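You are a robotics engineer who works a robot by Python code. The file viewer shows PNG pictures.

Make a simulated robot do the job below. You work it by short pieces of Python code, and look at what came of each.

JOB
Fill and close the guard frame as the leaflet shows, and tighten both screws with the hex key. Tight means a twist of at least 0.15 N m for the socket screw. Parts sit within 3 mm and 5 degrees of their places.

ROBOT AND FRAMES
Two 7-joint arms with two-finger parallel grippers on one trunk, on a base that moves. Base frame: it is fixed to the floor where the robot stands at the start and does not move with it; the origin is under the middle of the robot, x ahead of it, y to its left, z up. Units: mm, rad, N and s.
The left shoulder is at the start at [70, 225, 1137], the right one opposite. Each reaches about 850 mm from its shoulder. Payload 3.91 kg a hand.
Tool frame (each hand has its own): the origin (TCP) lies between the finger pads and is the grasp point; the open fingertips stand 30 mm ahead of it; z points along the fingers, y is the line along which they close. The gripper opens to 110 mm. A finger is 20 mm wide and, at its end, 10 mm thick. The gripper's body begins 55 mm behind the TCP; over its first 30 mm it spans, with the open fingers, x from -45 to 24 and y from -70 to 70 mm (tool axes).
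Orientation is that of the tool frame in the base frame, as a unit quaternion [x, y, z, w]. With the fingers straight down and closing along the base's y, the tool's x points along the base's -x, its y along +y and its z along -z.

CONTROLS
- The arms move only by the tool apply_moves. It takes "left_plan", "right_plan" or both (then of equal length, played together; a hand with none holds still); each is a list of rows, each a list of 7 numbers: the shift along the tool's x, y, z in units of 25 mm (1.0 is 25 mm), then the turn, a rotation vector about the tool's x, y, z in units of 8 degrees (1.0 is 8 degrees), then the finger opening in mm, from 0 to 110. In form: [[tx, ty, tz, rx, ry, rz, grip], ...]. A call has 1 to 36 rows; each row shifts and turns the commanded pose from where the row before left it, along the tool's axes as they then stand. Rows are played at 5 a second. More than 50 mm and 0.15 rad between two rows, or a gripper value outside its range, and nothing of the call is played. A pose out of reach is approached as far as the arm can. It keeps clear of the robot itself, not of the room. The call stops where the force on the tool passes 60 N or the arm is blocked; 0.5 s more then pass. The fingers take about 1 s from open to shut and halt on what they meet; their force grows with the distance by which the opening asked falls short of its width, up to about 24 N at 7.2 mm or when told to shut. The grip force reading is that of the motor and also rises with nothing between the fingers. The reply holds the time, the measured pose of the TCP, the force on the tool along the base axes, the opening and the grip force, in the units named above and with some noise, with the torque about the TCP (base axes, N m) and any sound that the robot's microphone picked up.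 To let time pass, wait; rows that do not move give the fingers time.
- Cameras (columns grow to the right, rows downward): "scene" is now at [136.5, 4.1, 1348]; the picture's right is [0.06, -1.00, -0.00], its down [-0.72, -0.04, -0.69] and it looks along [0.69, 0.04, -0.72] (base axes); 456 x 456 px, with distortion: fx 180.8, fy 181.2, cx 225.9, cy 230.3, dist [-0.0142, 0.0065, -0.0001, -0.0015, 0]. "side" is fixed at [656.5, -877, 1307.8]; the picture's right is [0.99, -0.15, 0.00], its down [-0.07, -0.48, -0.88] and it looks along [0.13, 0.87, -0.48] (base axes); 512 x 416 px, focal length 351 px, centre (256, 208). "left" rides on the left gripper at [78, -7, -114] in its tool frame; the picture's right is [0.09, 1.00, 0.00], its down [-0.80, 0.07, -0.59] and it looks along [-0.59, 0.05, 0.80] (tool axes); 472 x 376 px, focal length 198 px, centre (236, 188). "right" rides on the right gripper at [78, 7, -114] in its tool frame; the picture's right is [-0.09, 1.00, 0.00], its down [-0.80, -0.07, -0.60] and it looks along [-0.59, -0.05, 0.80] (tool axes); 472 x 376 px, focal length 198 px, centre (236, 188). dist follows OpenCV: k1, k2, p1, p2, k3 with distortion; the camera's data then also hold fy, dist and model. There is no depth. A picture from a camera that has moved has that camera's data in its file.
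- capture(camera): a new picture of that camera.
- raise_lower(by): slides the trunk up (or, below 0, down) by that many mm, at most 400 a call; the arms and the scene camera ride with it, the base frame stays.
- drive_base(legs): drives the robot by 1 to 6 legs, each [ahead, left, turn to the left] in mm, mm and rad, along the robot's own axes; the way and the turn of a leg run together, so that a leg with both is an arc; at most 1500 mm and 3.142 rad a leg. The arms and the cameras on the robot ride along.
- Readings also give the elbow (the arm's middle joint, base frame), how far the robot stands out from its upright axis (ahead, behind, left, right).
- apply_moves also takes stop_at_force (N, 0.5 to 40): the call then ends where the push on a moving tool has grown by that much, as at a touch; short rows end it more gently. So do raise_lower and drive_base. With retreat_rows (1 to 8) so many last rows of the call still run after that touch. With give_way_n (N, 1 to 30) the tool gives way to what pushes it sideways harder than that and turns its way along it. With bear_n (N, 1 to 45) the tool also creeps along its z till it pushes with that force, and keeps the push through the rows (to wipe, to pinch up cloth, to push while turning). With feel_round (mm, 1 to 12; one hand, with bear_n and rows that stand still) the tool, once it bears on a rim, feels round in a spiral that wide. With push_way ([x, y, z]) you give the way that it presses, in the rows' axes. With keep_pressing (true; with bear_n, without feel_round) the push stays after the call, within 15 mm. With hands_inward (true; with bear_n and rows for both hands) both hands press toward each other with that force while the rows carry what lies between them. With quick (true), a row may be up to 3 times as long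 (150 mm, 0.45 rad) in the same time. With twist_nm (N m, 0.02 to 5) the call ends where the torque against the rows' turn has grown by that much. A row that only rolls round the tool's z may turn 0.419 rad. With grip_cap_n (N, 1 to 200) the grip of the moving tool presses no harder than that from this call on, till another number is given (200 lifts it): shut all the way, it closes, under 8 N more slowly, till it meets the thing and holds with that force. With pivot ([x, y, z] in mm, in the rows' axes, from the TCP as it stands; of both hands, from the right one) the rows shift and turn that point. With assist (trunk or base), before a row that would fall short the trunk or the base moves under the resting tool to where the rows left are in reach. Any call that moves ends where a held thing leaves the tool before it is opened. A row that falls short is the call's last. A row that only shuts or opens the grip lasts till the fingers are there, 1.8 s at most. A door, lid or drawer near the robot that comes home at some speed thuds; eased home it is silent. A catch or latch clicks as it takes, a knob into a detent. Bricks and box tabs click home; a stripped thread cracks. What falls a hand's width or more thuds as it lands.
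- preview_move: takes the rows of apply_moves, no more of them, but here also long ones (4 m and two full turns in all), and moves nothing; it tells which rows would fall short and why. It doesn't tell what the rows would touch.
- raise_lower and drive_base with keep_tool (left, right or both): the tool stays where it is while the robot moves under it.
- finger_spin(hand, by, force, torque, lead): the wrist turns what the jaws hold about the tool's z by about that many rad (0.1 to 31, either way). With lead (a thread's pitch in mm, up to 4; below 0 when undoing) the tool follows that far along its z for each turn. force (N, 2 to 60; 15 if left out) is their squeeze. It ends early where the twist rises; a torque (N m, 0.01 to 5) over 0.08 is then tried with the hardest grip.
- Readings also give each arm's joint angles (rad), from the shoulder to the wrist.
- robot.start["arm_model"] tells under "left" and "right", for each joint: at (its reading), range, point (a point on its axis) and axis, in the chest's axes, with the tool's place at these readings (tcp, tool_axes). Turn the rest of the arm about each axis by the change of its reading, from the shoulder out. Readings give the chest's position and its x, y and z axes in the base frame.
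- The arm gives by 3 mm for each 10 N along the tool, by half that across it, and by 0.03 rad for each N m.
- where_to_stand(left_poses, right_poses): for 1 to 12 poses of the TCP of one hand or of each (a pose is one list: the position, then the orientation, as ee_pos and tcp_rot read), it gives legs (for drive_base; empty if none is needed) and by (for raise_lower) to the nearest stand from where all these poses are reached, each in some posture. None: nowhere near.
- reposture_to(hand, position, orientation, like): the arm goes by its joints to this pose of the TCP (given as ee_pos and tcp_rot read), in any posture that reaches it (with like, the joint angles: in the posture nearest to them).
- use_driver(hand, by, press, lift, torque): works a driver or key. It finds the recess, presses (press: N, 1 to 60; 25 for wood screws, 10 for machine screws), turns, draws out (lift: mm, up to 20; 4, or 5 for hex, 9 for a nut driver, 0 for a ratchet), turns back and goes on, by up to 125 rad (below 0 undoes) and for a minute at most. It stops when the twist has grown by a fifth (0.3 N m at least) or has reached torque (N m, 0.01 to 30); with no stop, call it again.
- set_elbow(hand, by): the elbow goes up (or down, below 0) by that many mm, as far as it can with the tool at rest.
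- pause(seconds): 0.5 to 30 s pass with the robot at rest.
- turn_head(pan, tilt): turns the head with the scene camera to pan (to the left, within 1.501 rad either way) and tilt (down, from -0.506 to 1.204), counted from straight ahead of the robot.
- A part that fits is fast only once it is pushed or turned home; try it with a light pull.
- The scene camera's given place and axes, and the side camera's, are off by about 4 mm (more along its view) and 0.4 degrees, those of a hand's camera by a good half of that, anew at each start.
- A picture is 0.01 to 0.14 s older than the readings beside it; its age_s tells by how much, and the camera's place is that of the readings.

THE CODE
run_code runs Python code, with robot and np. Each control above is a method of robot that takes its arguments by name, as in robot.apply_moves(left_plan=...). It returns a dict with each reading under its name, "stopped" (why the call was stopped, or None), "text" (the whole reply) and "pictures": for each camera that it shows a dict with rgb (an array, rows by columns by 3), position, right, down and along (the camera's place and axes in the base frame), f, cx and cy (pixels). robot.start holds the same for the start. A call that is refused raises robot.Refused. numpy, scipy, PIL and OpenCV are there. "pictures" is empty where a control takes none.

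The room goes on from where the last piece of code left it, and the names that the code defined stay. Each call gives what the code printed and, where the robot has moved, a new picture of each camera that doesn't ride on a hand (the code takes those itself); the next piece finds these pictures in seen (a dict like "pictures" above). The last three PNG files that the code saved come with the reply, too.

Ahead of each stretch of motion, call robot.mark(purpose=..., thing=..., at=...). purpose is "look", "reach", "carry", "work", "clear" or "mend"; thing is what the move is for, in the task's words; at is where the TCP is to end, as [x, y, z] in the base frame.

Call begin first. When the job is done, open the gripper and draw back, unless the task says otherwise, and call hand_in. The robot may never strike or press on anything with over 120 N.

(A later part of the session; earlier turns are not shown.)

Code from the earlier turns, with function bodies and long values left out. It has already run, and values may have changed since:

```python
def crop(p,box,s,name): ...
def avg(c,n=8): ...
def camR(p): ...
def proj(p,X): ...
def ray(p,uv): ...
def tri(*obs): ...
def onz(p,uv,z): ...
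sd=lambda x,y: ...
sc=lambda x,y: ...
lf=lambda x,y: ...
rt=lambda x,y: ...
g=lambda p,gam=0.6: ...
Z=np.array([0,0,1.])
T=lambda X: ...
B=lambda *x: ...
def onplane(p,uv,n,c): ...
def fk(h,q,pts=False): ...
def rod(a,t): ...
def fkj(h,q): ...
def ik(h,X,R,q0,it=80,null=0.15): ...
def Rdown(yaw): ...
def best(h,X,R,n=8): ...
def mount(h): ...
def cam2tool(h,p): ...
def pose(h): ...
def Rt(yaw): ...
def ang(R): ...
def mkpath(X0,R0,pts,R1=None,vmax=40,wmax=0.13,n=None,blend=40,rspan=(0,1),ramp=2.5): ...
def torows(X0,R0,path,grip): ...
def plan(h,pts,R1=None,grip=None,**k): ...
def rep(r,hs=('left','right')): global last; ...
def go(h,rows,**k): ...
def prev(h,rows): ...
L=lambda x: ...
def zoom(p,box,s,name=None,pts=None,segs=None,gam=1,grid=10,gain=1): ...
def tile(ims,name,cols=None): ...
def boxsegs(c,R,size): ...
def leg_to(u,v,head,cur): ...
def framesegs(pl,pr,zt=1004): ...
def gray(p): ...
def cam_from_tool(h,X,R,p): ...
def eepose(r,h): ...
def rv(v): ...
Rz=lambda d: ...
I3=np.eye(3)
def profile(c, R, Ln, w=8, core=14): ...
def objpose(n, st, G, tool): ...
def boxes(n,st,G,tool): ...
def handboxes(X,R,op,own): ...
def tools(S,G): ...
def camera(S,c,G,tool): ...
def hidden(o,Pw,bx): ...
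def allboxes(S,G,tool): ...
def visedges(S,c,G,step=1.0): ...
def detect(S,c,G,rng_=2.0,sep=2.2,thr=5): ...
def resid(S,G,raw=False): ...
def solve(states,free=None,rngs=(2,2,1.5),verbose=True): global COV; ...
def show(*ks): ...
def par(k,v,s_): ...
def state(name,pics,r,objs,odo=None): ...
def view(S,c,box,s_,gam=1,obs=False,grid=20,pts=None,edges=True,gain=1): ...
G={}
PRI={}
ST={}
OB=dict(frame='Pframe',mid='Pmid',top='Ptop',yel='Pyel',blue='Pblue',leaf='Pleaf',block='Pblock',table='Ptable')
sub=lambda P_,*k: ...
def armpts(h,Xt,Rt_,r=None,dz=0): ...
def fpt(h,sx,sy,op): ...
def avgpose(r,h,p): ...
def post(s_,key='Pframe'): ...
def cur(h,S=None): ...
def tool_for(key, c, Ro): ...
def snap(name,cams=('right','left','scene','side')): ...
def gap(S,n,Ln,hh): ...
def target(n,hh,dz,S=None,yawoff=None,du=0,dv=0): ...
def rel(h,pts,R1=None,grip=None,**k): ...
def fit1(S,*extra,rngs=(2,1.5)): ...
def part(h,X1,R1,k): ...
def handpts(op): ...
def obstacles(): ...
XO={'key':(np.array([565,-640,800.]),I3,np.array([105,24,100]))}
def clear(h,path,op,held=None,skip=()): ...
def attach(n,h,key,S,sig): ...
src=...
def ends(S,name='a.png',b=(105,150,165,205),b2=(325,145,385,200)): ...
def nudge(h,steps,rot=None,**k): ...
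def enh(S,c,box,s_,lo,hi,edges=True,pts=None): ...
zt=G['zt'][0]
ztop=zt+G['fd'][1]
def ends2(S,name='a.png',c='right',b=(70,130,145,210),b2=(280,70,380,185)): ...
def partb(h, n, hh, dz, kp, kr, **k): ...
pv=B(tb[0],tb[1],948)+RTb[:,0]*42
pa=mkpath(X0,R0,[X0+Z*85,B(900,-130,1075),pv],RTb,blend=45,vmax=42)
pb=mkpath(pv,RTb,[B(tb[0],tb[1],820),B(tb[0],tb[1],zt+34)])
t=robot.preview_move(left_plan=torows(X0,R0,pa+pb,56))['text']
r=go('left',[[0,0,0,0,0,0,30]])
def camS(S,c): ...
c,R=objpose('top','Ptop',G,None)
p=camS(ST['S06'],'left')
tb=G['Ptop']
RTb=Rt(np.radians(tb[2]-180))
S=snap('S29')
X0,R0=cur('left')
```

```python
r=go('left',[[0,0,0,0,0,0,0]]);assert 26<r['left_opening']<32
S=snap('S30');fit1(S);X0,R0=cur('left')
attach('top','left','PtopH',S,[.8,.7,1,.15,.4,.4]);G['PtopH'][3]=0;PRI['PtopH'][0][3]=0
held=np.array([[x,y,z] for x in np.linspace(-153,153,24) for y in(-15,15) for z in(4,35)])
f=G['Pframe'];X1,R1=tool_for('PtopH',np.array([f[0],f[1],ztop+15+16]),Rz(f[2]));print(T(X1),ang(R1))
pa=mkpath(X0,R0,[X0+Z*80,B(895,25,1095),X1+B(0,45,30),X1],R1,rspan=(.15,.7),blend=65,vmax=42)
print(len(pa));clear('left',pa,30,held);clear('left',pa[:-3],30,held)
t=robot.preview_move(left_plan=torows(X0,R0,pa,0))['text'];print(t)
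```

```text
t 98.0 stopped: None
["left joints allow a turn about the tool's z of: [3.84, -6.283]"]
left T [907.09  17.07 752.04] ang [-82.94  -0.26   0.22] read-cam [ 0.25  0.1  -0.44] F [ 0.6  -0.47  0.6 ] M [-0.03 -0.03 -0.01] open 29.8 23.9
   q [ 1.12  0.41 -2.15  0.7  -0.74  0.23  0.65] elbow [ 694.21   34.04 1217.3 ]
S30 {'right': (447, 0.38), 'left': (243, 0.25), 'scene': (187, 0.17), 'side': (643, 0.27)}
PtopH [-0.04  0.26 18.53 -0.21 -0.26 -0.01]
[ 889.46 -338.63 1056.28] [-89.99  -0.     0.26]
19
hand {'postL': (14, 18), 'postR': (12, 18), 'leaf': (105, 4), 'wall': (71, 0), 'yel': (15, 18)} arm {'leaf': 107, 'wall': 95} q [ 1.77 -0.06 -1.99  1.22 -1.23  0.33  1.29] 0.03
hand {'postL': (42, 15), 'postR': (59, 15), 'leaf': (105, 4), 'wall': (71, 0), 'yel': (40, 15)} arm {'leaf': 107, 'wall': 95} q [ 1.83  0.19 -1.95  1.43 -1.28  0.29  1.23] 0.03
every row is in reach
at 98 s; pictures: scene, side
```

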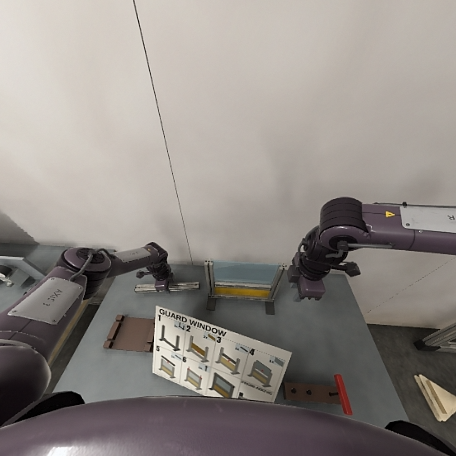

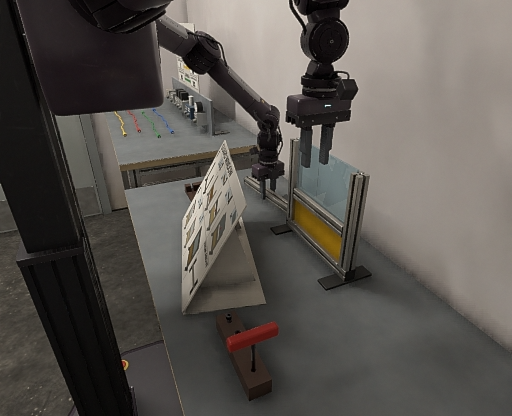

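```python
robot.mark(purpose='carry',thing='top bar',at=L(X1-Z*16))
go('left',torows(X0,R0,pa,0))
S=snap('S31');fit1(S,'PtopH',rngs=(2.5,2,1.5));show('PtopH','S31left','S31right');gap(S,'top',270,30)
ends2(S,b=(70,125,145,205),b2=(290,110,390,200))
```

```text
t 102.3 stopped: None
["left joints allow a turn about the tool's z of: [4.712, -1.745]"]
left T [ 891.13 -339.14 1058.21] ang [-89.82   0.02  -0.08] read-cam [ 0.59 -0.14  1.59] F [-0.2  -0.36 -2.9 ] M [-0.01 -0.01  0.  ] open 29.8 24.0
   q [ 1.78 -0.04 -1.99  1.24 -1.23  0.33  1.3 ] elbow [ 737.27  -97.85 1407.  ]
S31 {'right': (536, 0.42), 'left': (262, 0.41), 'scene': (207, 0.19), 'side': (675, 0.27)}
PtopH [-0.67  0.5  19.26 -0.05  0.2  -0.11] +- [0.47 0.14 0.45 0.15 0.19 0.13]
S31left [ 0.19 -0.25  0.35  0.06  0.08  0.01] +- [0.37 0.45 0.39 0.09 0.07 0.08]
S31right [-0.52 -0.27  0.43  0.01  0.    0.02] +- [0.22 0.24 0.2  0.06 0.05 0.07]
ends rel. frame top centre: L [  1.53 133.49  18.78] R [   3.28 -136.5    17.93] lean [-0.02 -0.18]
at 102 s; pictures: scene, side, a.png
```

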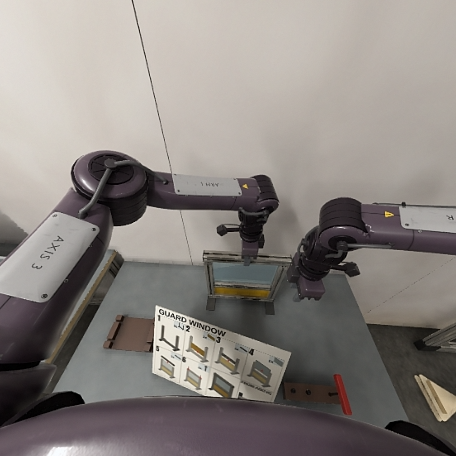

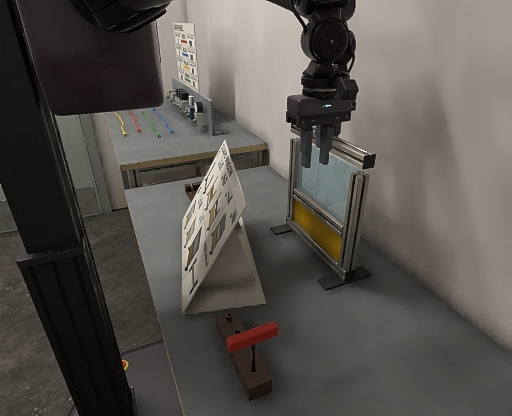

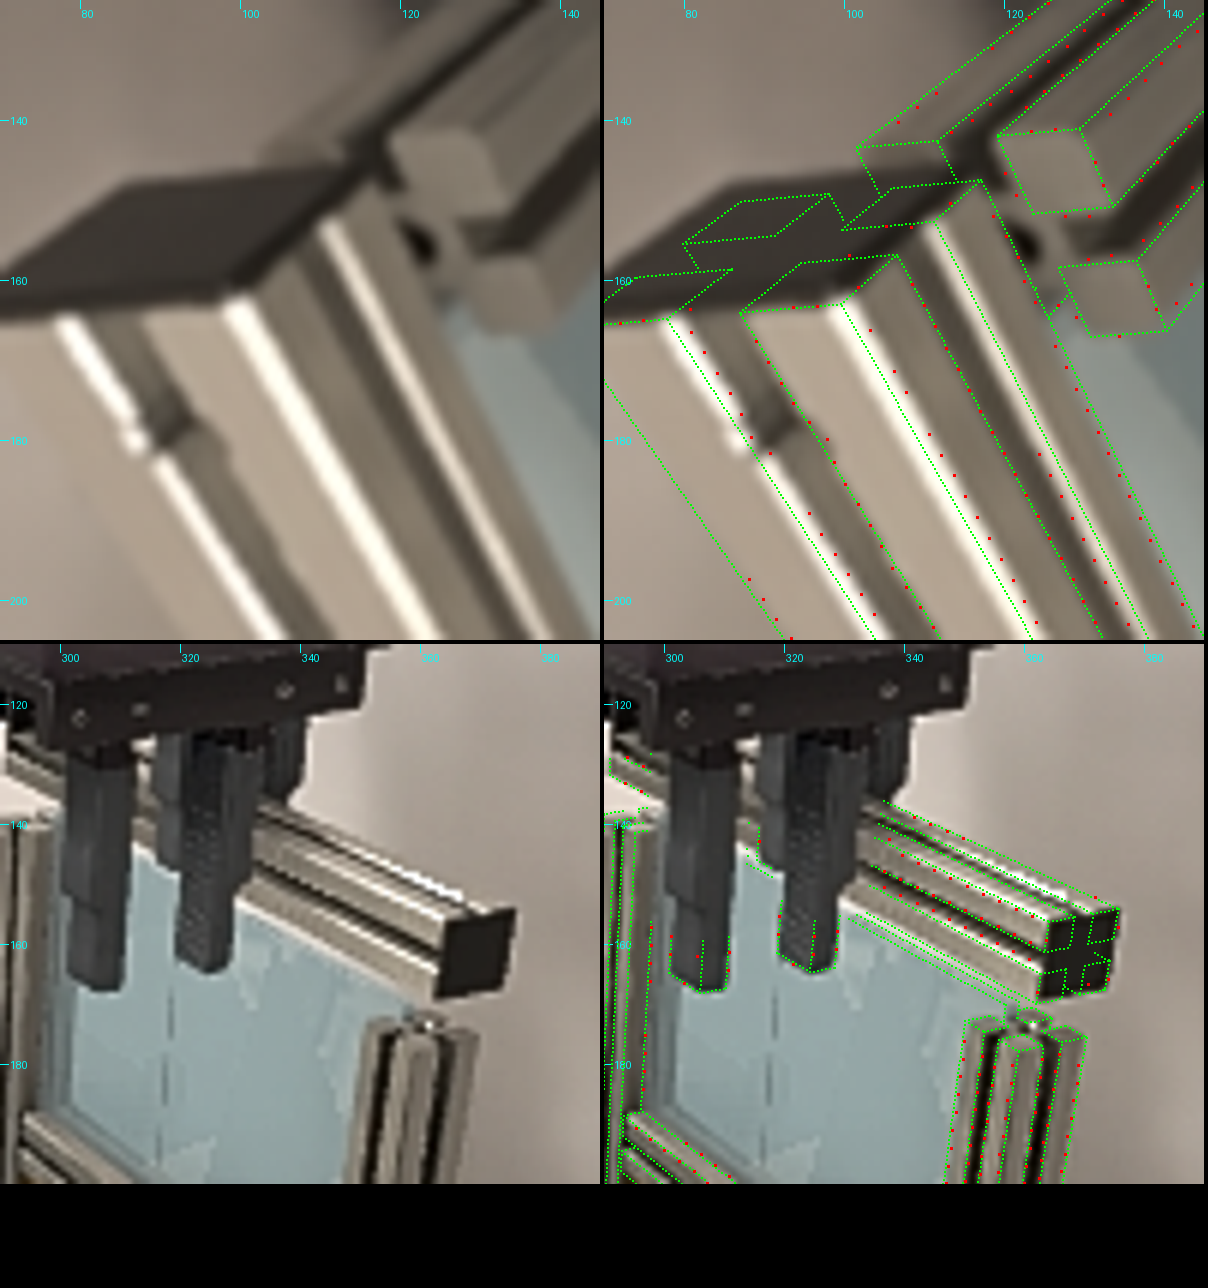

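```python
src=src.replace("        if n=='mid': o.append((c,R,G['pin'],True))\n","        if n=='mid': o.append((c,R,G['pin'],True))\n        else: o+=[(c+R@[s_*(Ln+G['cap'][0])/2,0,0],R,G['cap'][[0,1,1]],True) for s_ in(-1,1)]\n");exec(src)
par('cap',[2,30],[1,.3])
fit1(S,'PtopH','cap');show('PtopH','cap');gap(S,'top',270,30)
X1,R1=partb('left','top',30,8,.85,.7)
go('left',rel('left',[X1],R1,n=3))
S=snap('S32');fit1(S);gap(S,'top',270,30);ends2(S,b=(70,125,145,205),b2=(290,110,390,200))
```

```text
S31 {'right': (534, 0.4), 'left': (264, 0.42), 'scene': (208, 0.19), 'side': (676, 0.27)}
PtopH [-1.04  0.36 19.04 -0.05  0.03  0.02] +- [0.48 0.13 0.44 0.15 0.18 0.12]
cap [ 2.15 29.83] +- [0.29 0.29]
ends rel. frame top centre: L [  1.44 132.93  18.8 ] R [   2.56 -137.06   18.73] lean [-0.04 -0.02]
t 104.0 stopped: None
["left joints allow a turn about the tool's z of: [4.712, -1.745]"]
left T [ 889.96 -336.56 1045.81] ang [-89.78   0.06  -0.  ] read-cam [0.13 0.42 0.89] F [-0.7   0.09 -3.  ] M [ 0.01 -0.02 -0.02] open 29.8 24.0
   q [ 1.76 -0.04 -2.    1.25 -1.21  0.31  1.3 ] elbow [ 743.59  -96.36 1399.6 ]
S32 {'right': (519, 0.41), 'left': (268, 0.38), 'scene': (208, 0.19), 'side': (673, 0.27)}
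ends rel. frame top centre: L [  0.17 136.13   6.17] R [   0.99 -133.87    6.3 ] lean [-0.12  0.03]
at 104 s; pictures: scene, side, a.png
```

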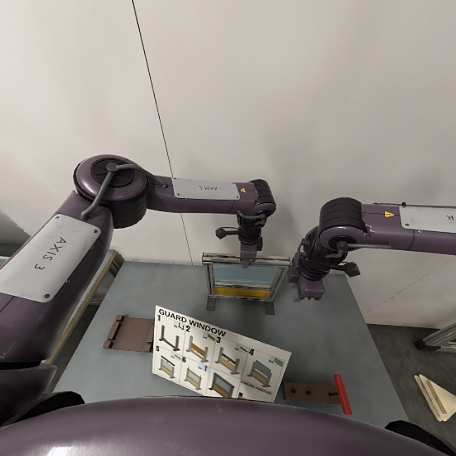

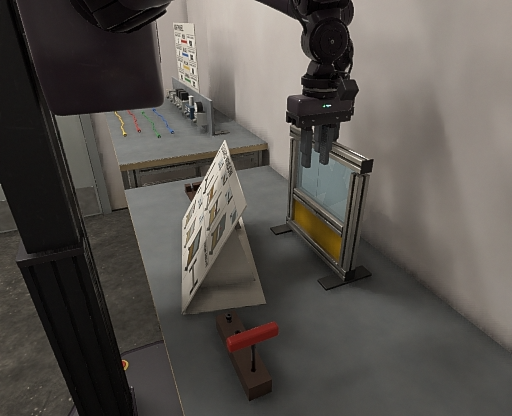

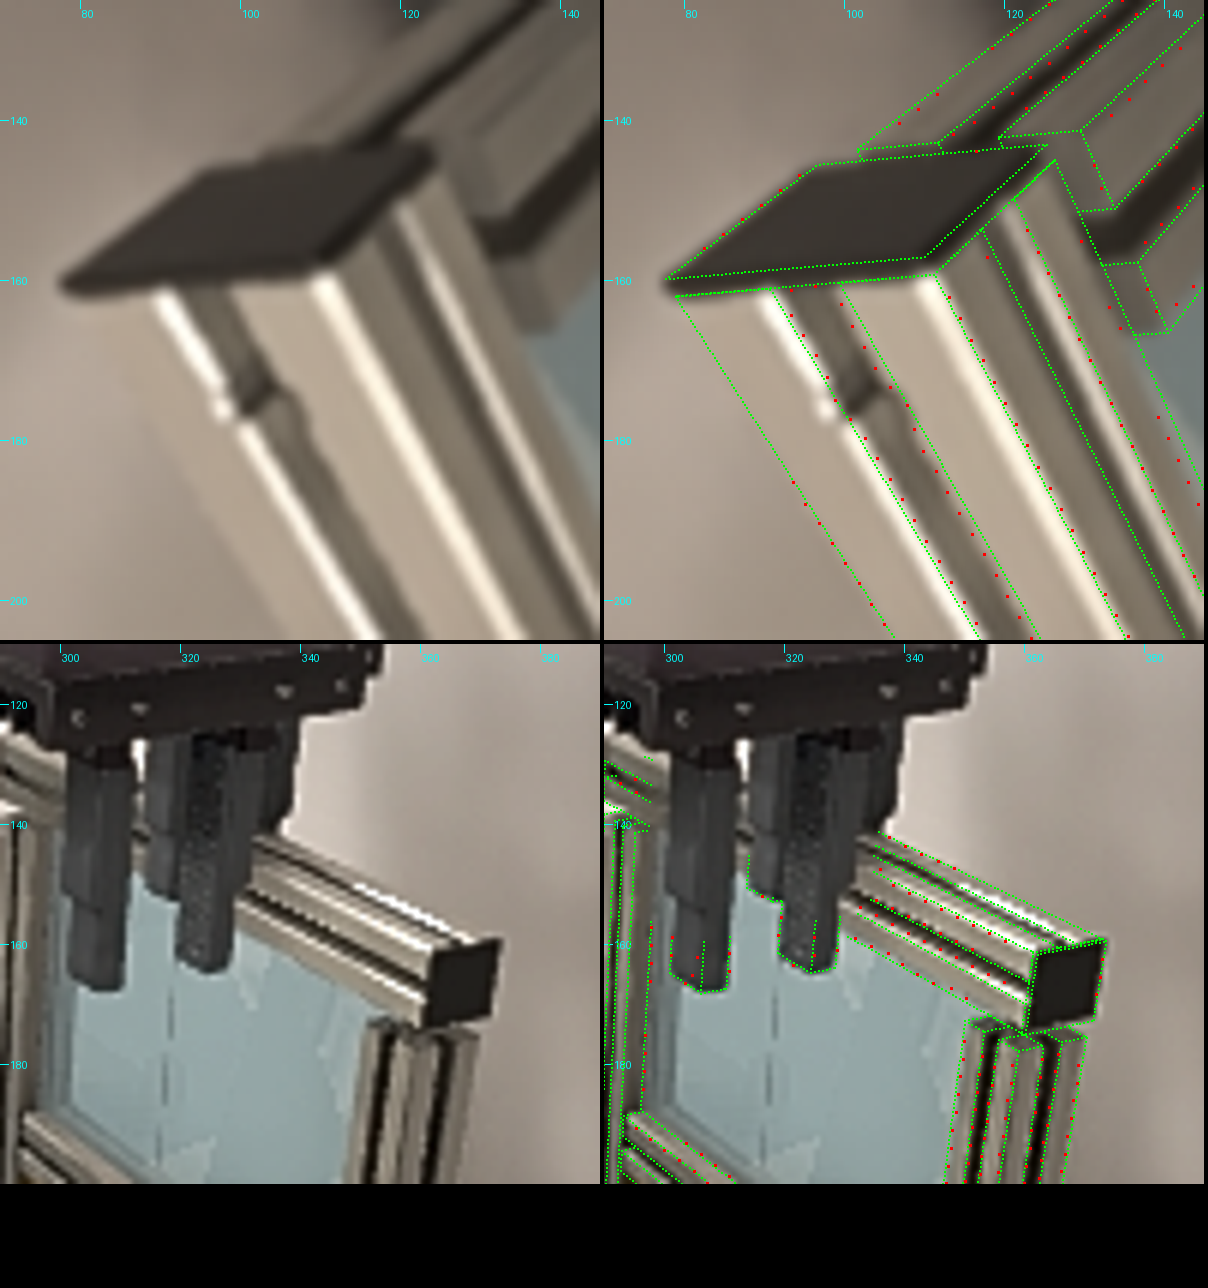

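```python
nudge('left',[(-.45,-1.1,0),(-.45,-1.1,-1.5),(-.45,-1.1,-3),(-.45,-1.1,-4.7)],rot=[0,0,-.14],stop_at_force=5)
S=snap('S33');solve([ST[k] for k in('S31','S32','S33')],[k+c for k in('S31','S32','S33') for c in('left','right','scene')]+['PtopH','cap'],(2,1.5));show('PtopH','cap');gap(S,'top',270,30);ends2(S,b=(70,125,145,205),b2=(290,110,390,200))
```

```text
t 105.1 stopped: None
["left joints allow a turn about the tool's z of: [4.712, -1.745]"]
left T [ 889.52 -336.5  1041.4 ] ang [-89.81   0.12   0.01] read-cam [-0.48 -0.49  0.6 ] F [ 0.66  0.13 -1.9 ] M [ 0.02  0.01 -0.03] open 29.8 24.6
   q [ 1.75 -0.04 -2.    1.24 -1.21  0.3   1.3 ] elbow [ 739.29  -97.67 1396.  ]
S31 {'right': (533, 0.4), 'left': (265, 0.4), 'scene': (207, 0.19), 'side': (676, 0.27)}
S32 {'right': (515, 0.44), 'left': (266, 0.38), 'scene': (207, 0.19), 'side': (673, 0.27)}
S33 {'right': (517, 0.39), 'left': (272, 0.41), 'scene': (202, 0.18), 'side': (674, 0.28)}
PtopH [-1.28  0.28 18.87 -0.13 -0.08  0.12] +- [0.35 0.09 0.28 0.14 0.13 0.08]
cap [ 2.16 30.05] +- [0.24 0.28]
ends rel. frame top centre: L [ -0.23 135.01   1.52] R [   0.15 -134.99    2.26] lean [-0.18  0.16]
at 105 s; pictures: scene, side, a.png
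```

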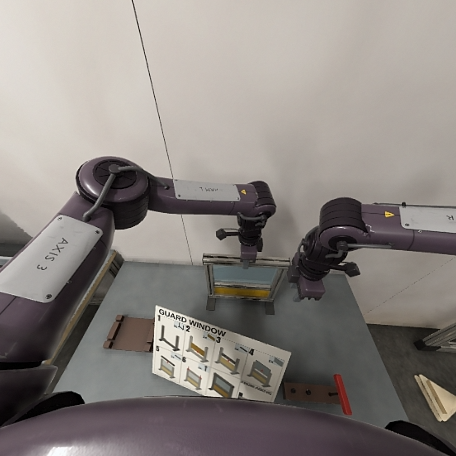

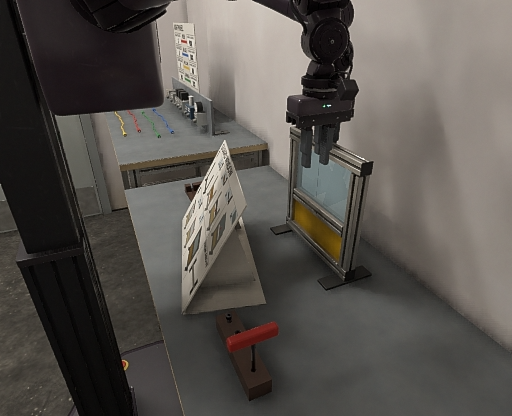

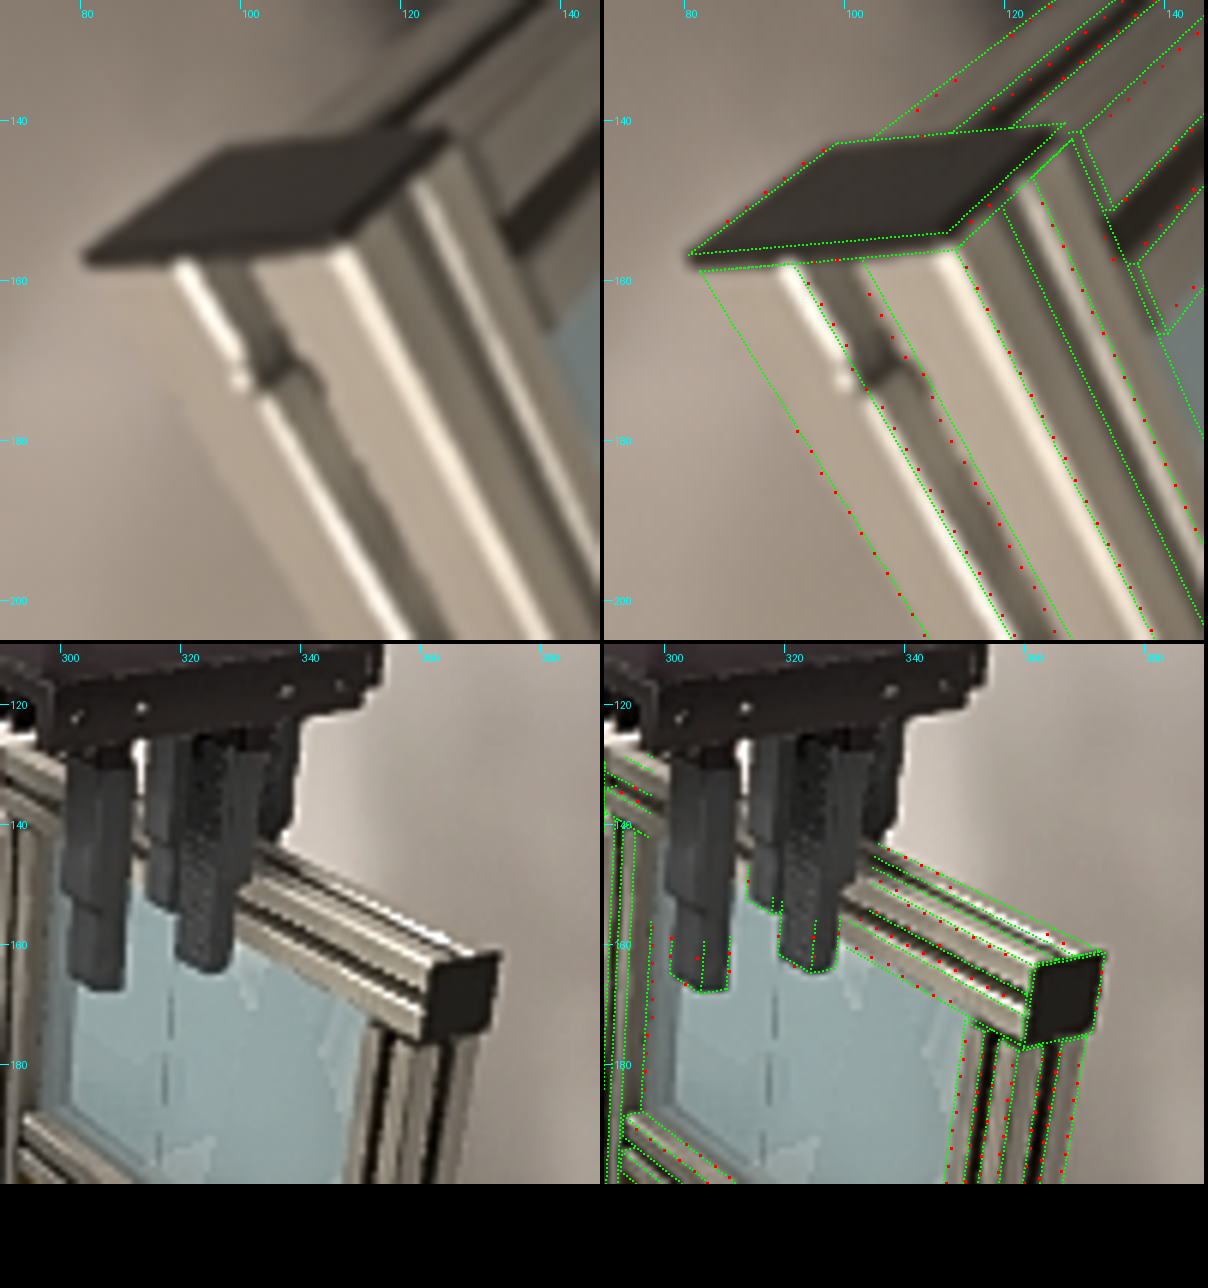

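```python
nudge('left',[(0,0,-d) for d in (1,2,3,4)],stop_at_force=7)
S=snap('S34');fit1(S);gap(S,'top',270,30);ends2(S,b=(70,125,145,205),b2=(290,110,390,200))
for k,c in [('S00','side'),('S00','right'),('S01','right'),('S05','right'),('S06','right'),('S21','right'),('S06','scene')]:
    print(k,c,proj(camS(ST[k],c),[[562,-518,768],[562,-567,768]]).round(1).tolist())
ims=[]
for k,c in [('S00','side'),('S01','right'),('S06','right'),('S21','right')]:
    for X in([562,-518,762],[562,-567,762]):
        x,y=proj(camS(ST[k],c),X)[0].round().astype(int);ims.append(view(ST[k],c,(x-12,y-12,x+12,y+12),14,edges=False,gam=.55,grid=5))
tile(ims,'b.png',4)
```

```text
t 106.1 stopped: None
["left joints allow a turn about the tool's z of: [4.712, -1.745]"]
left T [ 889.89 -338.06 1039.43] ang [-89.8   -0.01   0.2 ] read-cam [-0.01  0.74  1.37] F [-1.02  0.07  0.  ] M [0.22 0.08 0.02] open 29.8 23.7
   q [ 1.75 -0.05 -2.    1.23 -1.21  0.3   1.3 ] elbow [ 742.98 -101.59 1394.4 ]
S34 {'right': (505, 0.43), 'left': (271, 0.4), 'scene': (208, 0.19), 'side': (674, 0.28)}
ends rel. frame top centre: L [  0.03 134.74  -0.01] R [   0.33 -135.26   -0.52] lean [-0.18 -0.11]
S00 side [[228.8, 316.0], [237.6, 333.3]]
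S00 right [[223.6, 181.8], [209.0, 186.3]]
S01 right [[155.4, 61.5], [141.7, 16.7]]
S05 right [[156.8, 29.0], [141.5, -3.3]]
S06 right [[393.7, 76.2], [402.8, 49.3]]
S21 right [[346.1, 57.3], [353.1, 22.3]]
S06 scene [[294.1, 391.3], [309.1, 392.6]]
at 106 s; pictures: scene, side, a.png, b.png
```

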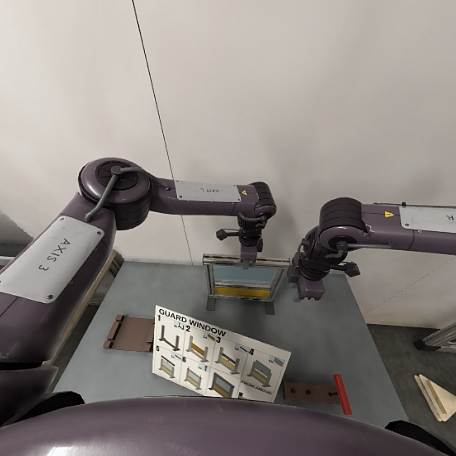

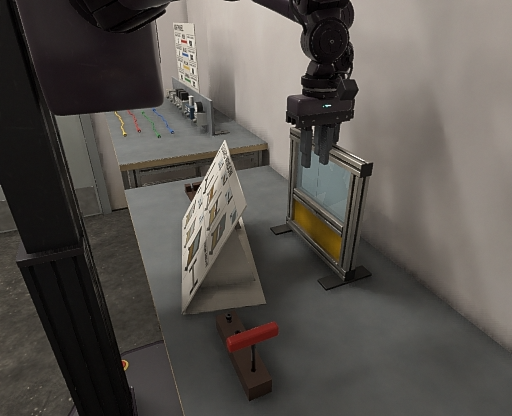

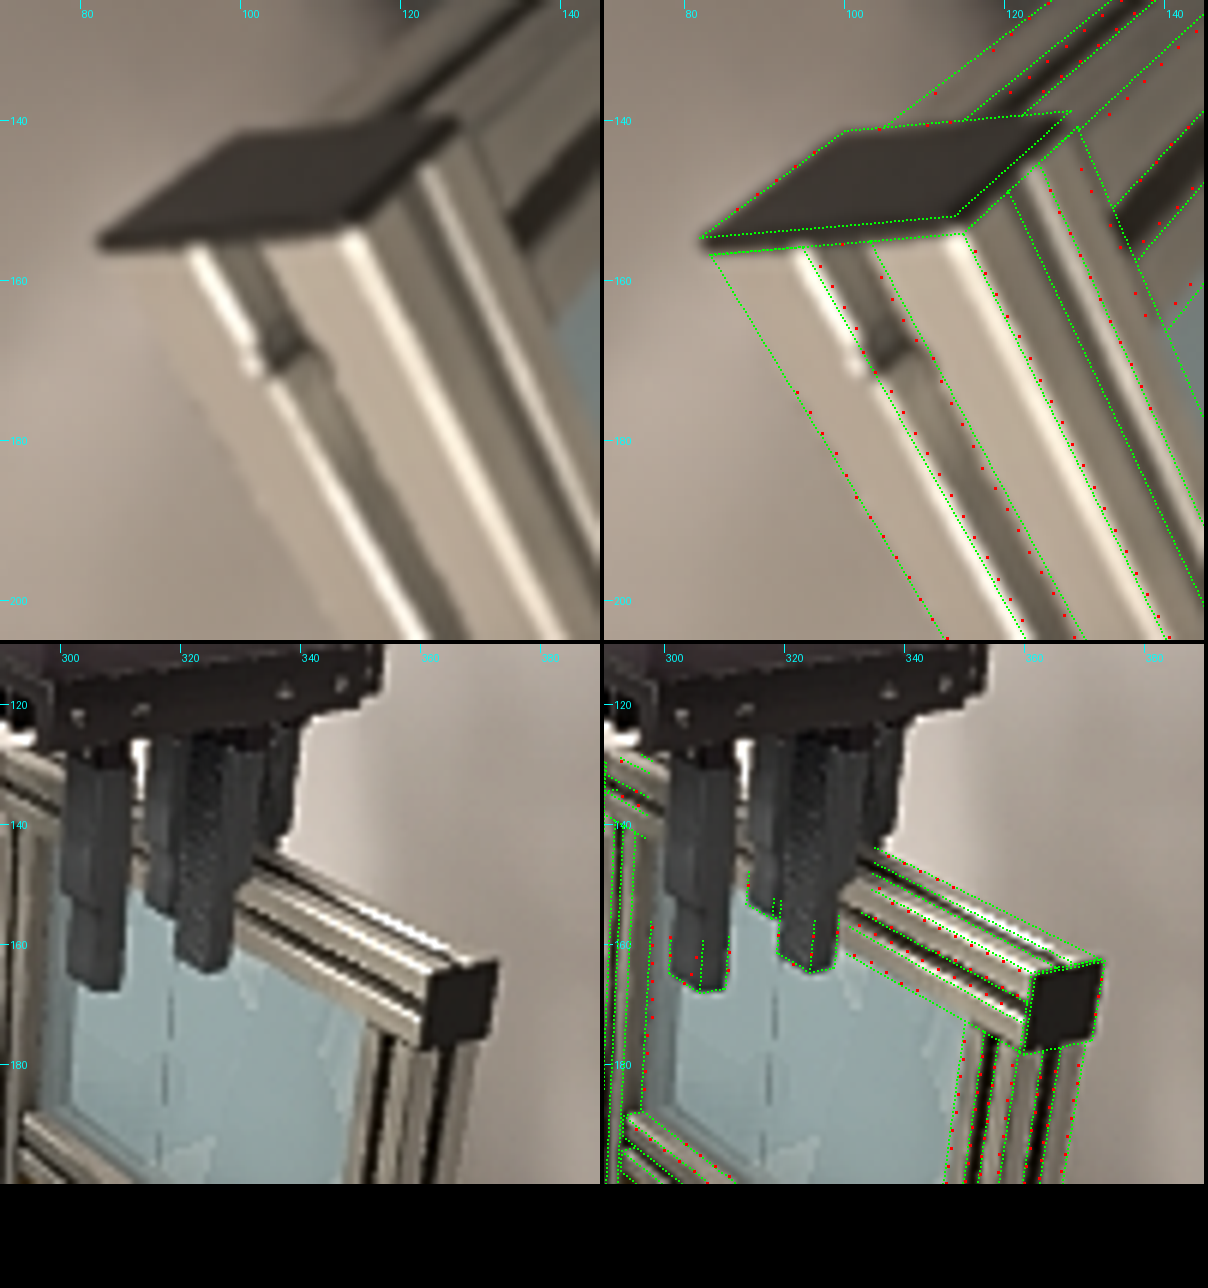

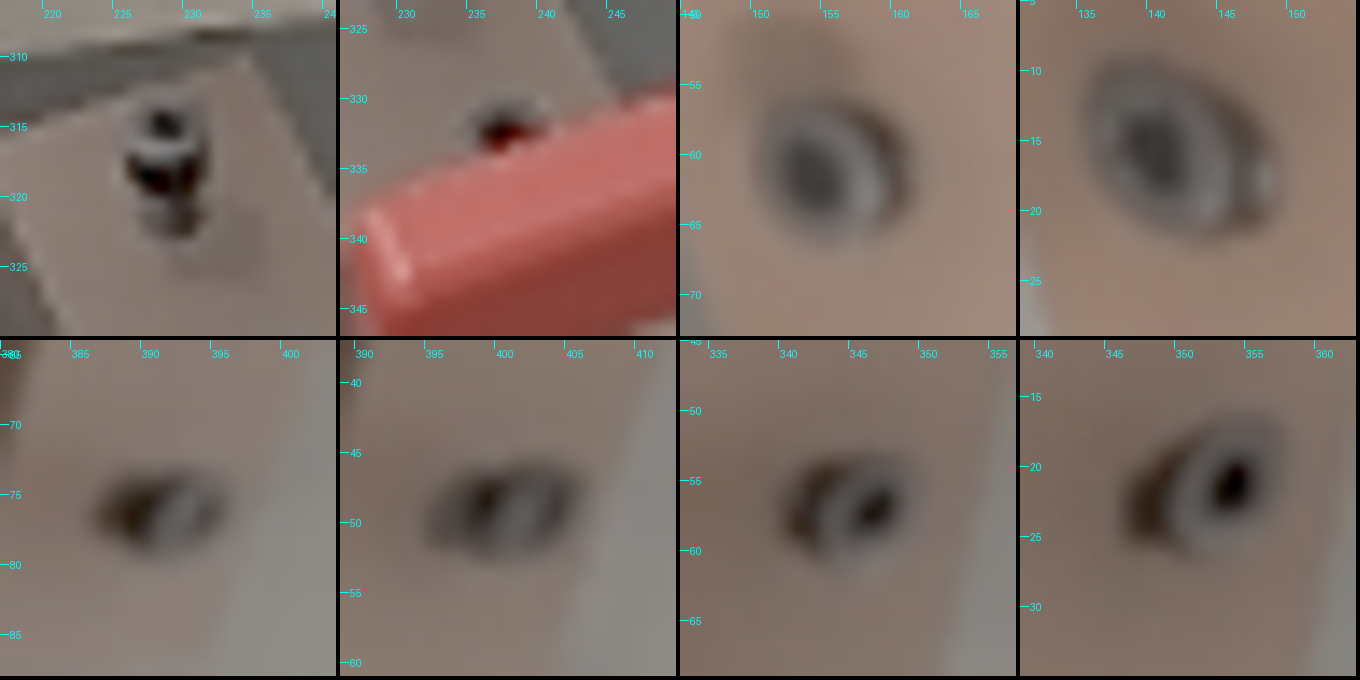

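```python
ob=lambda k,c,uv:(camS(ST[k],c),np.array(uv,float))
s1,e=tri(ob('S00','side',(228.8,314.9)),ob('S01','right',(154.7,61.7)),ob('S21','right',(346.7,57.1)));print(s1,e)
s2,e=tri(ob('S00','side',(237.6,332.3)),ob('S01','right',(140.7,15.7)),ob('S21','right',(354.0,21.4)));print(s2,e)
c,R,sz=obstacles()['leaf'];print([ (c+R@(np.array([a,0,b])*sz)).round() for a in(-.5,.5) for b in(-.5,.5)])
for s_ in(s1,s2):
  for yaw in(60,70,76,83,90,100):
    print(yaw,end=' ');clear('right',[(B(s_+Z*z),Rt(np.radians(yaw))) for z in(250,200,150,100,60,21)],26)
ims=[]
for k,c in [('S00','side'),('S06','scene'),('S00','scene')]:
    x,y=proj(camS(ST[k],c),[562,-640,805])[0].round().astype(int);w=36 if c=='side' else 24;ims.append(view(ST[k],c,(x-w,y-w,x+w,y+w),264/w,edges=False,gam=.7,grid=10))
tile(ims,'b.png')
S2=ST['S13'];X,R=tools(S2,G)['right']
pts=[X+R@[x,0,z] for x in(-60,-50,-40,-30,30,40,50) for z in(-55,-80,-105,-130,-160,-190,-230)]
view(S2,'side',(280,120,380,260),7,pts=pts,edges=False,gam=.6).save('a.png')
```

```text
[ 562.09 -518.14  770.96] [ 0.04  0.08 -0.04 -0.1   0.07  0.2 ]
[ 561.96 -567.74  771.08] [ 0.07  0.15 -0.09 -0.01  0.14  0.17]
[array([ 482., -428.,  723.]), array([ 629., -464.,  984.]), array([582., -19., 723.]), array([730., -55., 984.])]
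60 hand {'leaf': (13, 5), 'key': (47, 5)} arm {'leaf': 53} q [ 0.85  1.03 -2.08  2.01 -0.54 -0.74  1.19] 0.0
70 hand {'leaf': (18, 5), 'key': (50, 5)} arm {'leaf': 53} q [ 0.85  1.03 -2.09  2.01 -0.54 -0.74  1.01] 0.0
76 hand {'leaf': (18, 3), 'key': (50, 5)} arm {'leaf': 53} q [ 0.85  1.03 -2.09  2.01 -0.53 -0.74  0.91] 0.0
83 hand {'leaf': (13, 4), 'key': (50, 5)} arm {'leaf': 53} q [ 0.85  1.03 -2.09  2.01 -0.53 -0.74  0.79] 0.0
90 hand {'leaf': (8, 4), 'key': (50, 5)} arm {'leaf': 53} q [ 0.86  1.03 -2.09  2.01 -0.53 -0.74  0.67] 0.0
100 hand {'leaf': (2, 4), 'key': (50, 5)} arm {'leaf': 53} q [ 0.86  1.03 -2.1   2.01 -0.53 -0.74  0.49] 0.0
60 hand {'leaf': (59, 5), 'key': (1, 5)} arm {'leaf': 101} q [ 0.89  1.17 -2.15  2.01 -0.44 -0.65  1.03] 0.0
70 hand {'leaf': (65, 5), 'key': (13, 5)} arm {'leaf': 100} q [ 0.9   1.17 -2.15  2.01 -0.44 -0.65  0.86] 0.0
76 hand {'leaf': (66, 5), 'key': (19, 5)} arm {'leaf': 100} q [ 0.9   1.17 -2.15  2.01 -0.44 -0.65  0.75] 0.0
83 hand {'leaf': (61, 3), 'key': (27, 5)} arm {'leaf': 100} q [ 0.9   1.17 -2.16  2.01 -0.44 -0.65  0.63] 0.0
90 hand {'leaf': (56, 3), 'key': (34, 5)} arm {'leaf': 100} q [ 0.9   1.17 -2.16  2.01 -0.44 -0.65  0.51] 0.0
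100 hand {'leaf': (51, 4), 'key': (26, 5)} arm {'leaf': 100} q [ 0.9   1.17 -2.16  2.01 -0.43 -0.65  0.33] 0.0
at 106 s; pictures: b.png, a.png
```

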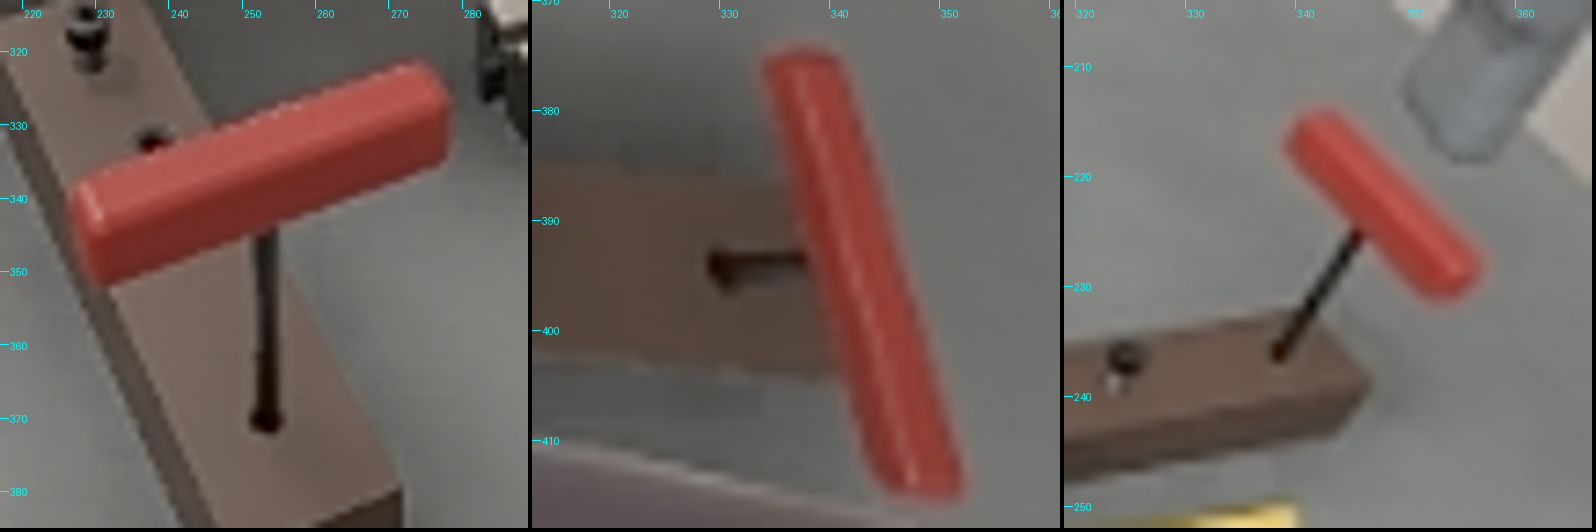

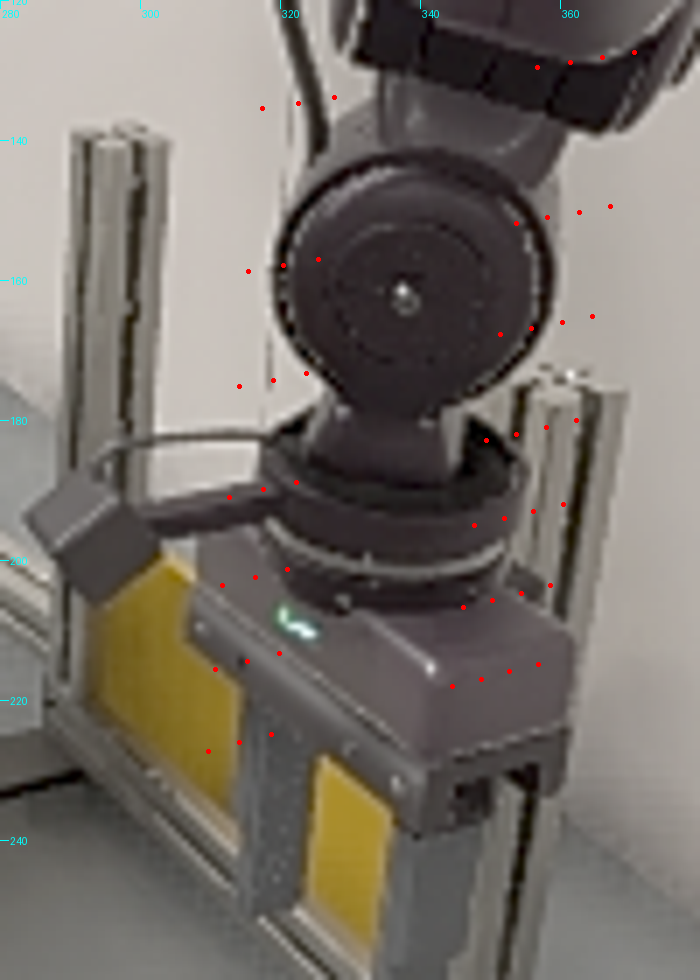

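```python
print(T(last['chest position']),last['robot x, y, heading'])
for dv,dz in[(0,0),(90,0),(90,50),(140,0)]:
    print('shift',dv,dz)
    for n,X,y in[('s1',s1+Z*21,75),('s1up',s1+Z*120,75),('s2',s2+Z*21,90),('key',[562,-643,850],0),('keyup',[562,-643,930],0),('key180',[562,-643,850],180),('pR',[890,-473,1080],90),('pRk',[890,-473,1180],90),('pL',[890,-203,1080],90),('pLk',[890,-203,1180],90)]:
        print('  ',n,end=' ');armpts('right',np.array(X)-[0,dv,0],Rt(np.radians(y)),dz=dz)
```

```text
[ 383.44 -295.   1350.2 ] [440.4, -184.8, 0.272]
shift 0 0
   s1 right [ 0.83  1.04 -2.06  2.01 -0.54 -0.75  0.92] 0.0 0.5 elbow,j5,j6 [[569.0, -768.0, 1230.0], [593.0, -559.0, 1037.0], [562.0, -518.0, 982.0]]
   s1up right [ 1.05  1.2  -2.05  2.34 -0.88 -0.77  1.16] 0.0 0.18 elbow,j5,j6 [[555.0, -792.0, 1280.0], [603.0, -550.0, 1135.0], [562.0, -518.0, 1081.0]]
   s2 right [ 0.82  1.19 -2.07  2.01 -0.45 -0.66  0.48] 0.0 0.5 elbow,j5,j6 [[538.0, -791.0, 1257.0], [583.0, -608.0, 1041.0], [562.0, -568.0, 982.0]]
   key right [ 0.97  1.55 -2.08  2.14 -0.53 -0.51  1.86] 0.0 0.38 elbow,j5,j6 [[464.0, -819.0, 1329.0], [573.0, -678.0, 1105.0], [562.0, -643.0, 1040.0]]
   keyup right [ 1.31  1.83 -2.15  2.36 -0.88 -0.5   1.9 ] 0.0 0.15 elbow,j5,j6 [[389.0, -813.0, 1355.0], [574.0, -677.0, 1186.0], [562.0, -643.0, 1120.0]]
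   key180 right [ 1.03  1.55 -2.14  2.14 -0.53 -0.51 -1.28] 0.0 0.38 elbow,j5,j6 [[465.0, -819.0, 1329.0], [573.0, -678.0, 1105.0], [562.0, -643.0, 1040.0]]
   pR right [ 1.9   0.6  -2.07  1.64 -1.25  0.25  1.02] 0.0 0.22 elbow,j5,j6 [[698.0, -672.0, 1425.0], [874.0, -463.0, 1343.0], [890.0, -473.0, 1270.0]]
   pRk right [ 2.17  0.56 -2.12  1.66 -1.32  0.48  1.02] 0.0 0.14 elbow,j5,j6 [[673.0, -664.0, 1490.0], [861.0, -455.0, 1437.0], [890.0, -473.0, 1370.0]]
   pL right [ 1.82 -0.2  -2.03  1.09 -1.23  0.45  1.32] 0.0 0.2 elbow,j5,j6 [[733.0, -439.0, 1415.0], [858.0, -195.0, 1337.0], [890.0, -203.0, 1270.0]]
   pLk right [ 2.08 -0.22 -2.06  1.12 -1.25  0.7   1.33] 0.0 0.19 elbow,j5,j6 [[707.0, -436.0, 1483.0], [843.0, -191.0, 1427.0], [890.0, -203.0, 1370.0]]
shift 90 0
   s1 right [ 0.81  1.3  -2.06  1.98 -0.41 -0.57  0.63] 0.0 0.51 elbow,j5,j6 [[516.0, -803.0, 1276.0], [577.0, -646.0, 1045.0], [562.0, -608.0, 982.0]]
   s1up right [ 1.08  1.59 -2.09  2.3  -0.7  -0.59  0.7 ] 0.0 0.21 elbow,j5,j6 [[458.0, -819.0, 1335.0], [580.0, -646.0, 1143.0], [562.0, -608.0, 1081.0]]
   s2 right [ 0.82  1.4  -2.06  1.93 -0.37 -0.45  0.26] 0.0 0.5 elbow,j5,j6 [[495.0, -811.0, 1297.0], [570.0, -689.0, 1049.0], [562.0, -658.0, 982.0]]
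   key right [ 1.2   1.72 -2.25  1.98 -0.55 -0.3   1.64] 0.0 0.32 elbow,j5,j6 [[418.0, -818.0, 1350.0], [564.0, -755.0, 1112.0], [562.0, -733.0, 1040.0]]
   keyup right [ 1.49  2.05 -2.17  2.17 -0.97 -0.33  1.59] 0.0 0.34 elbow,j5,j6 [[327.0, -793.0, 1349.0], [562.0, -757.0, 1191.0], [562.0, -733.0, 1120.0]]
   key180 right [ 1.22  1.73 -2.27  1.98 -0.56 -0.3  -1.5 ] 0.0 0.3 elbow,j5,j6 [[417.0, -818.0, 1349.0], [564.0, -755.0, 1112.0], [562.0, -733.0, 1040.0]]
   pR right [ 1.91  0.81 -2.09  1.63 -1.29  0.22  0.8 ] 0.0 0.17 elbow,j5,j6 [[661.0, -723.0, 1415.0], [878.0, -552.0, 1343.0], [890.0, -563.0, 1270.0]]
   pRk right [ 2.2   0.76 -2.18  1.64 -1.39  0.43  0.79] 0.0 0.07 elbow,j5,j6 [[643.0, -713.0, 1476.0], [868.0, -541.0, 1438.0], [890.0, -563.0, 1370.0]]
   pL right [ 1.86  0.09 -2.02  1.39 -1.21  0.36  1.3 ] 0.0 0.26 elbow,j5,j6 [[740.0, -528.0, 1428.0], [865.0, -286.0, 1340.0], [890.0, -293.0, 1270.0]]
   pLk right [ 2.11  0.08 -2.04  1.41 -1.24  0.6   1.3 ] 0.0 0.22 elbow,j5,j6 [[713.0, -524.0, 1497.0], [849.0, -282.0, 1432.0], [890.0, -293.0, 1370.0]]
shift 90 50
   s1 right [ 0.72  1.16 -2.05  1.8  -0.32 -0.53  0.62] 0.0 0.51 elbow,j5,j6 [[535.0, -786.0, 1291.0], [575.0, -643.0, 1047.0], [562.0, -608.0, 982.0]]
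   s1up right [ 0.92  1.44 -2.06  2.15 -0.53 -0.59  0.65] 0.0 0.37 elbow,j5,j6 [[491.0, -814.0, 1358.0], [578.0, -647.0, 1143.0], [562.0, -608.0, 1081.0]]
   s2 right [ 0.72  1.24 -2.05  1.75 -0.28 -0.42  0.28] 0.0 0.51 elbow,j5,j6 [[519.0, -797.0, 1309.0], [570.0, -687.0, 1051.0], [562.0, -658.0, 982.0]]
   key right [ 0.88  1.53 -2.09  1.83 -0.37 -0.27  1.7 ] 0.0 0.47 elbow,j5,j6 [[468.0, -818.0, 1373.0], [565.0, -753.0, 1112.0], [562.0, -733.0, 1040.0]]
   keyup right [ 1.41  1.88 -2.31  2.06 -0.73 -0.33  1.59] 0.0 0.26 elbow,j5,j6 [[374.0, -810.0, 1399.0], [562.0, -757.0, 1191.0], [562.0, -733.0, 1120.0]]
   key180 right [ 0.94  1.53 -2.15  1.83 -0.37 -0.27 -1.44] 0.0 0.42 elbow,j5,j6 [[469.0, -818.0, 1373.0], [565.0, -753.0, 1112.0], [562.0, -733.0, 1040.0]]
   pR right [ 1.77  0.8  -2.05  1.59 -1.23  0.13  0.78] 0.0 0.23 elbow,j5,j6 [[669.0, -722.0, 1435.0], [883.0, -556.0, 1344.0], [890.0, -563.0, 1270.0]]
   pRk right [ 2.06  0.79 -2.13  1.65 -1.35  0.32  0.8 ] 0.0 0.12 elbow,j5,j6 [[652.0, -720.0, 1495.0], [873.0, -547.0, 1441.0], [890.0, -563.0, 1370.0]]
   pL right [ 1.73  0.09 -2.02  1.33 -1.19  0.26  1.26] 0.0 0.28 elbow,j5,j6 [[748.0, -525.0, 1441.0], [872.0, -287.0, 1342.0], [890.0, -293.0, 1270.0]]
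   pLk right [ 1.99  0.09 -2.03  1.41 -1.22  0.47  1.31] 0.0 0.24 elbow,j5,j6 [[728.0, -527.0, 1514.0], [857.0, -284.0, 1437.0], [890.0, -293.0, 1370.0]]
shift 140 0
   s1 right [ 0.82  1.4  -2.06  1.93 -0.37 -0.45  0.52] 0.0 0.5 elbow,j5,j6 [[495.0, -811.0, 1297.0], [571.0, -690.0, 1049.0], [562.0, -658.0, 982.0]]
   s1up right [ 1.2   1.74 -2.18  2.23 -0.69 -0.48  0.51] 0.0 0.28 elbow,j5,j6 [[416.0, -818.0, 1352.0], [571.0, -692.0, 1148.0], [562.0, -658.0, 1081.0]]
   s2 right [ 0.85  1.47 -2.08  1.85 -0.36 -0.33  0.18] 0.0 0.48 elbow,j5,j6 [[480.0, -816.0, 1312.0], [566.0, -732.0, 1053.0], [562.0, -708.0, 982.0]]
   key right [ 1.45  1.81 -2.41  1.86 -0.63 -0.2   1.5 ] 0.0 0.16 elbow,j5,j6 [[391.0, -814.0, 1343.0], [561.0, -798.0, 1113.0], [562.0, -783.0, 1040.0]]
   keyup right [ 1.55  2.09 -2.15  2.04 -1.02 -0.25  1.45] 0.0 0.42 elbow,j5,j6 [[316.0, -788.0, 1342.0], [560.0, -801.0, 1193.0], [562.0, -783.0, 1120.0]]
   key180 right [ 1.35  1.79 -2.33  1.86 -0.6  -0.19 -1.62] 0.0 0.23 elbow,j5,j6 [[399.0, -815.0, 1348.0], [561.0, -797.0, 1114.0], [562.0, -783.0, 1040.0]]
   pR right [ 1.92  0.9  -2.1   1.59 -1.32  0.21  0.66] 0.0 0.15 elbow,j5,j6 [[642.0, -743.0, 1409.0], [881.0, -601.0, 1343.0], [890.0, -613.0, 1270.0]]
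   pRk right [ 2.21  0.85 -2.21  1.59 -1.44  0.4   0.64] 0.0 0.03 elbow,j5,j6 [[627.0, -733.0, 1466.0], [872.0, -590.0, 1439.0], [890.0, -613.0, 1370.0]]
   pL right [ 1.88  0.24 -2.03  1.5  -1.21  0.32  1.25] 0.0 0.26 elbow,j5,j6 [[735.0, -572.0, 1431.0], [867.0, -335.0, 1341.0], [890.0, -343.0, 1270.0]]
   pLk right [ 2.13  0.23 -2.06  1.52 -1.25  0.56  1.25] 0.0 0.21 elbow,j5,j6 [[707.0, -568.0, 1499.0], [852.0, -331.0, 1434.0], [890.0, -343.0, 1370.0]]
at 106 s; pictures: none, as the robot has not moved
```

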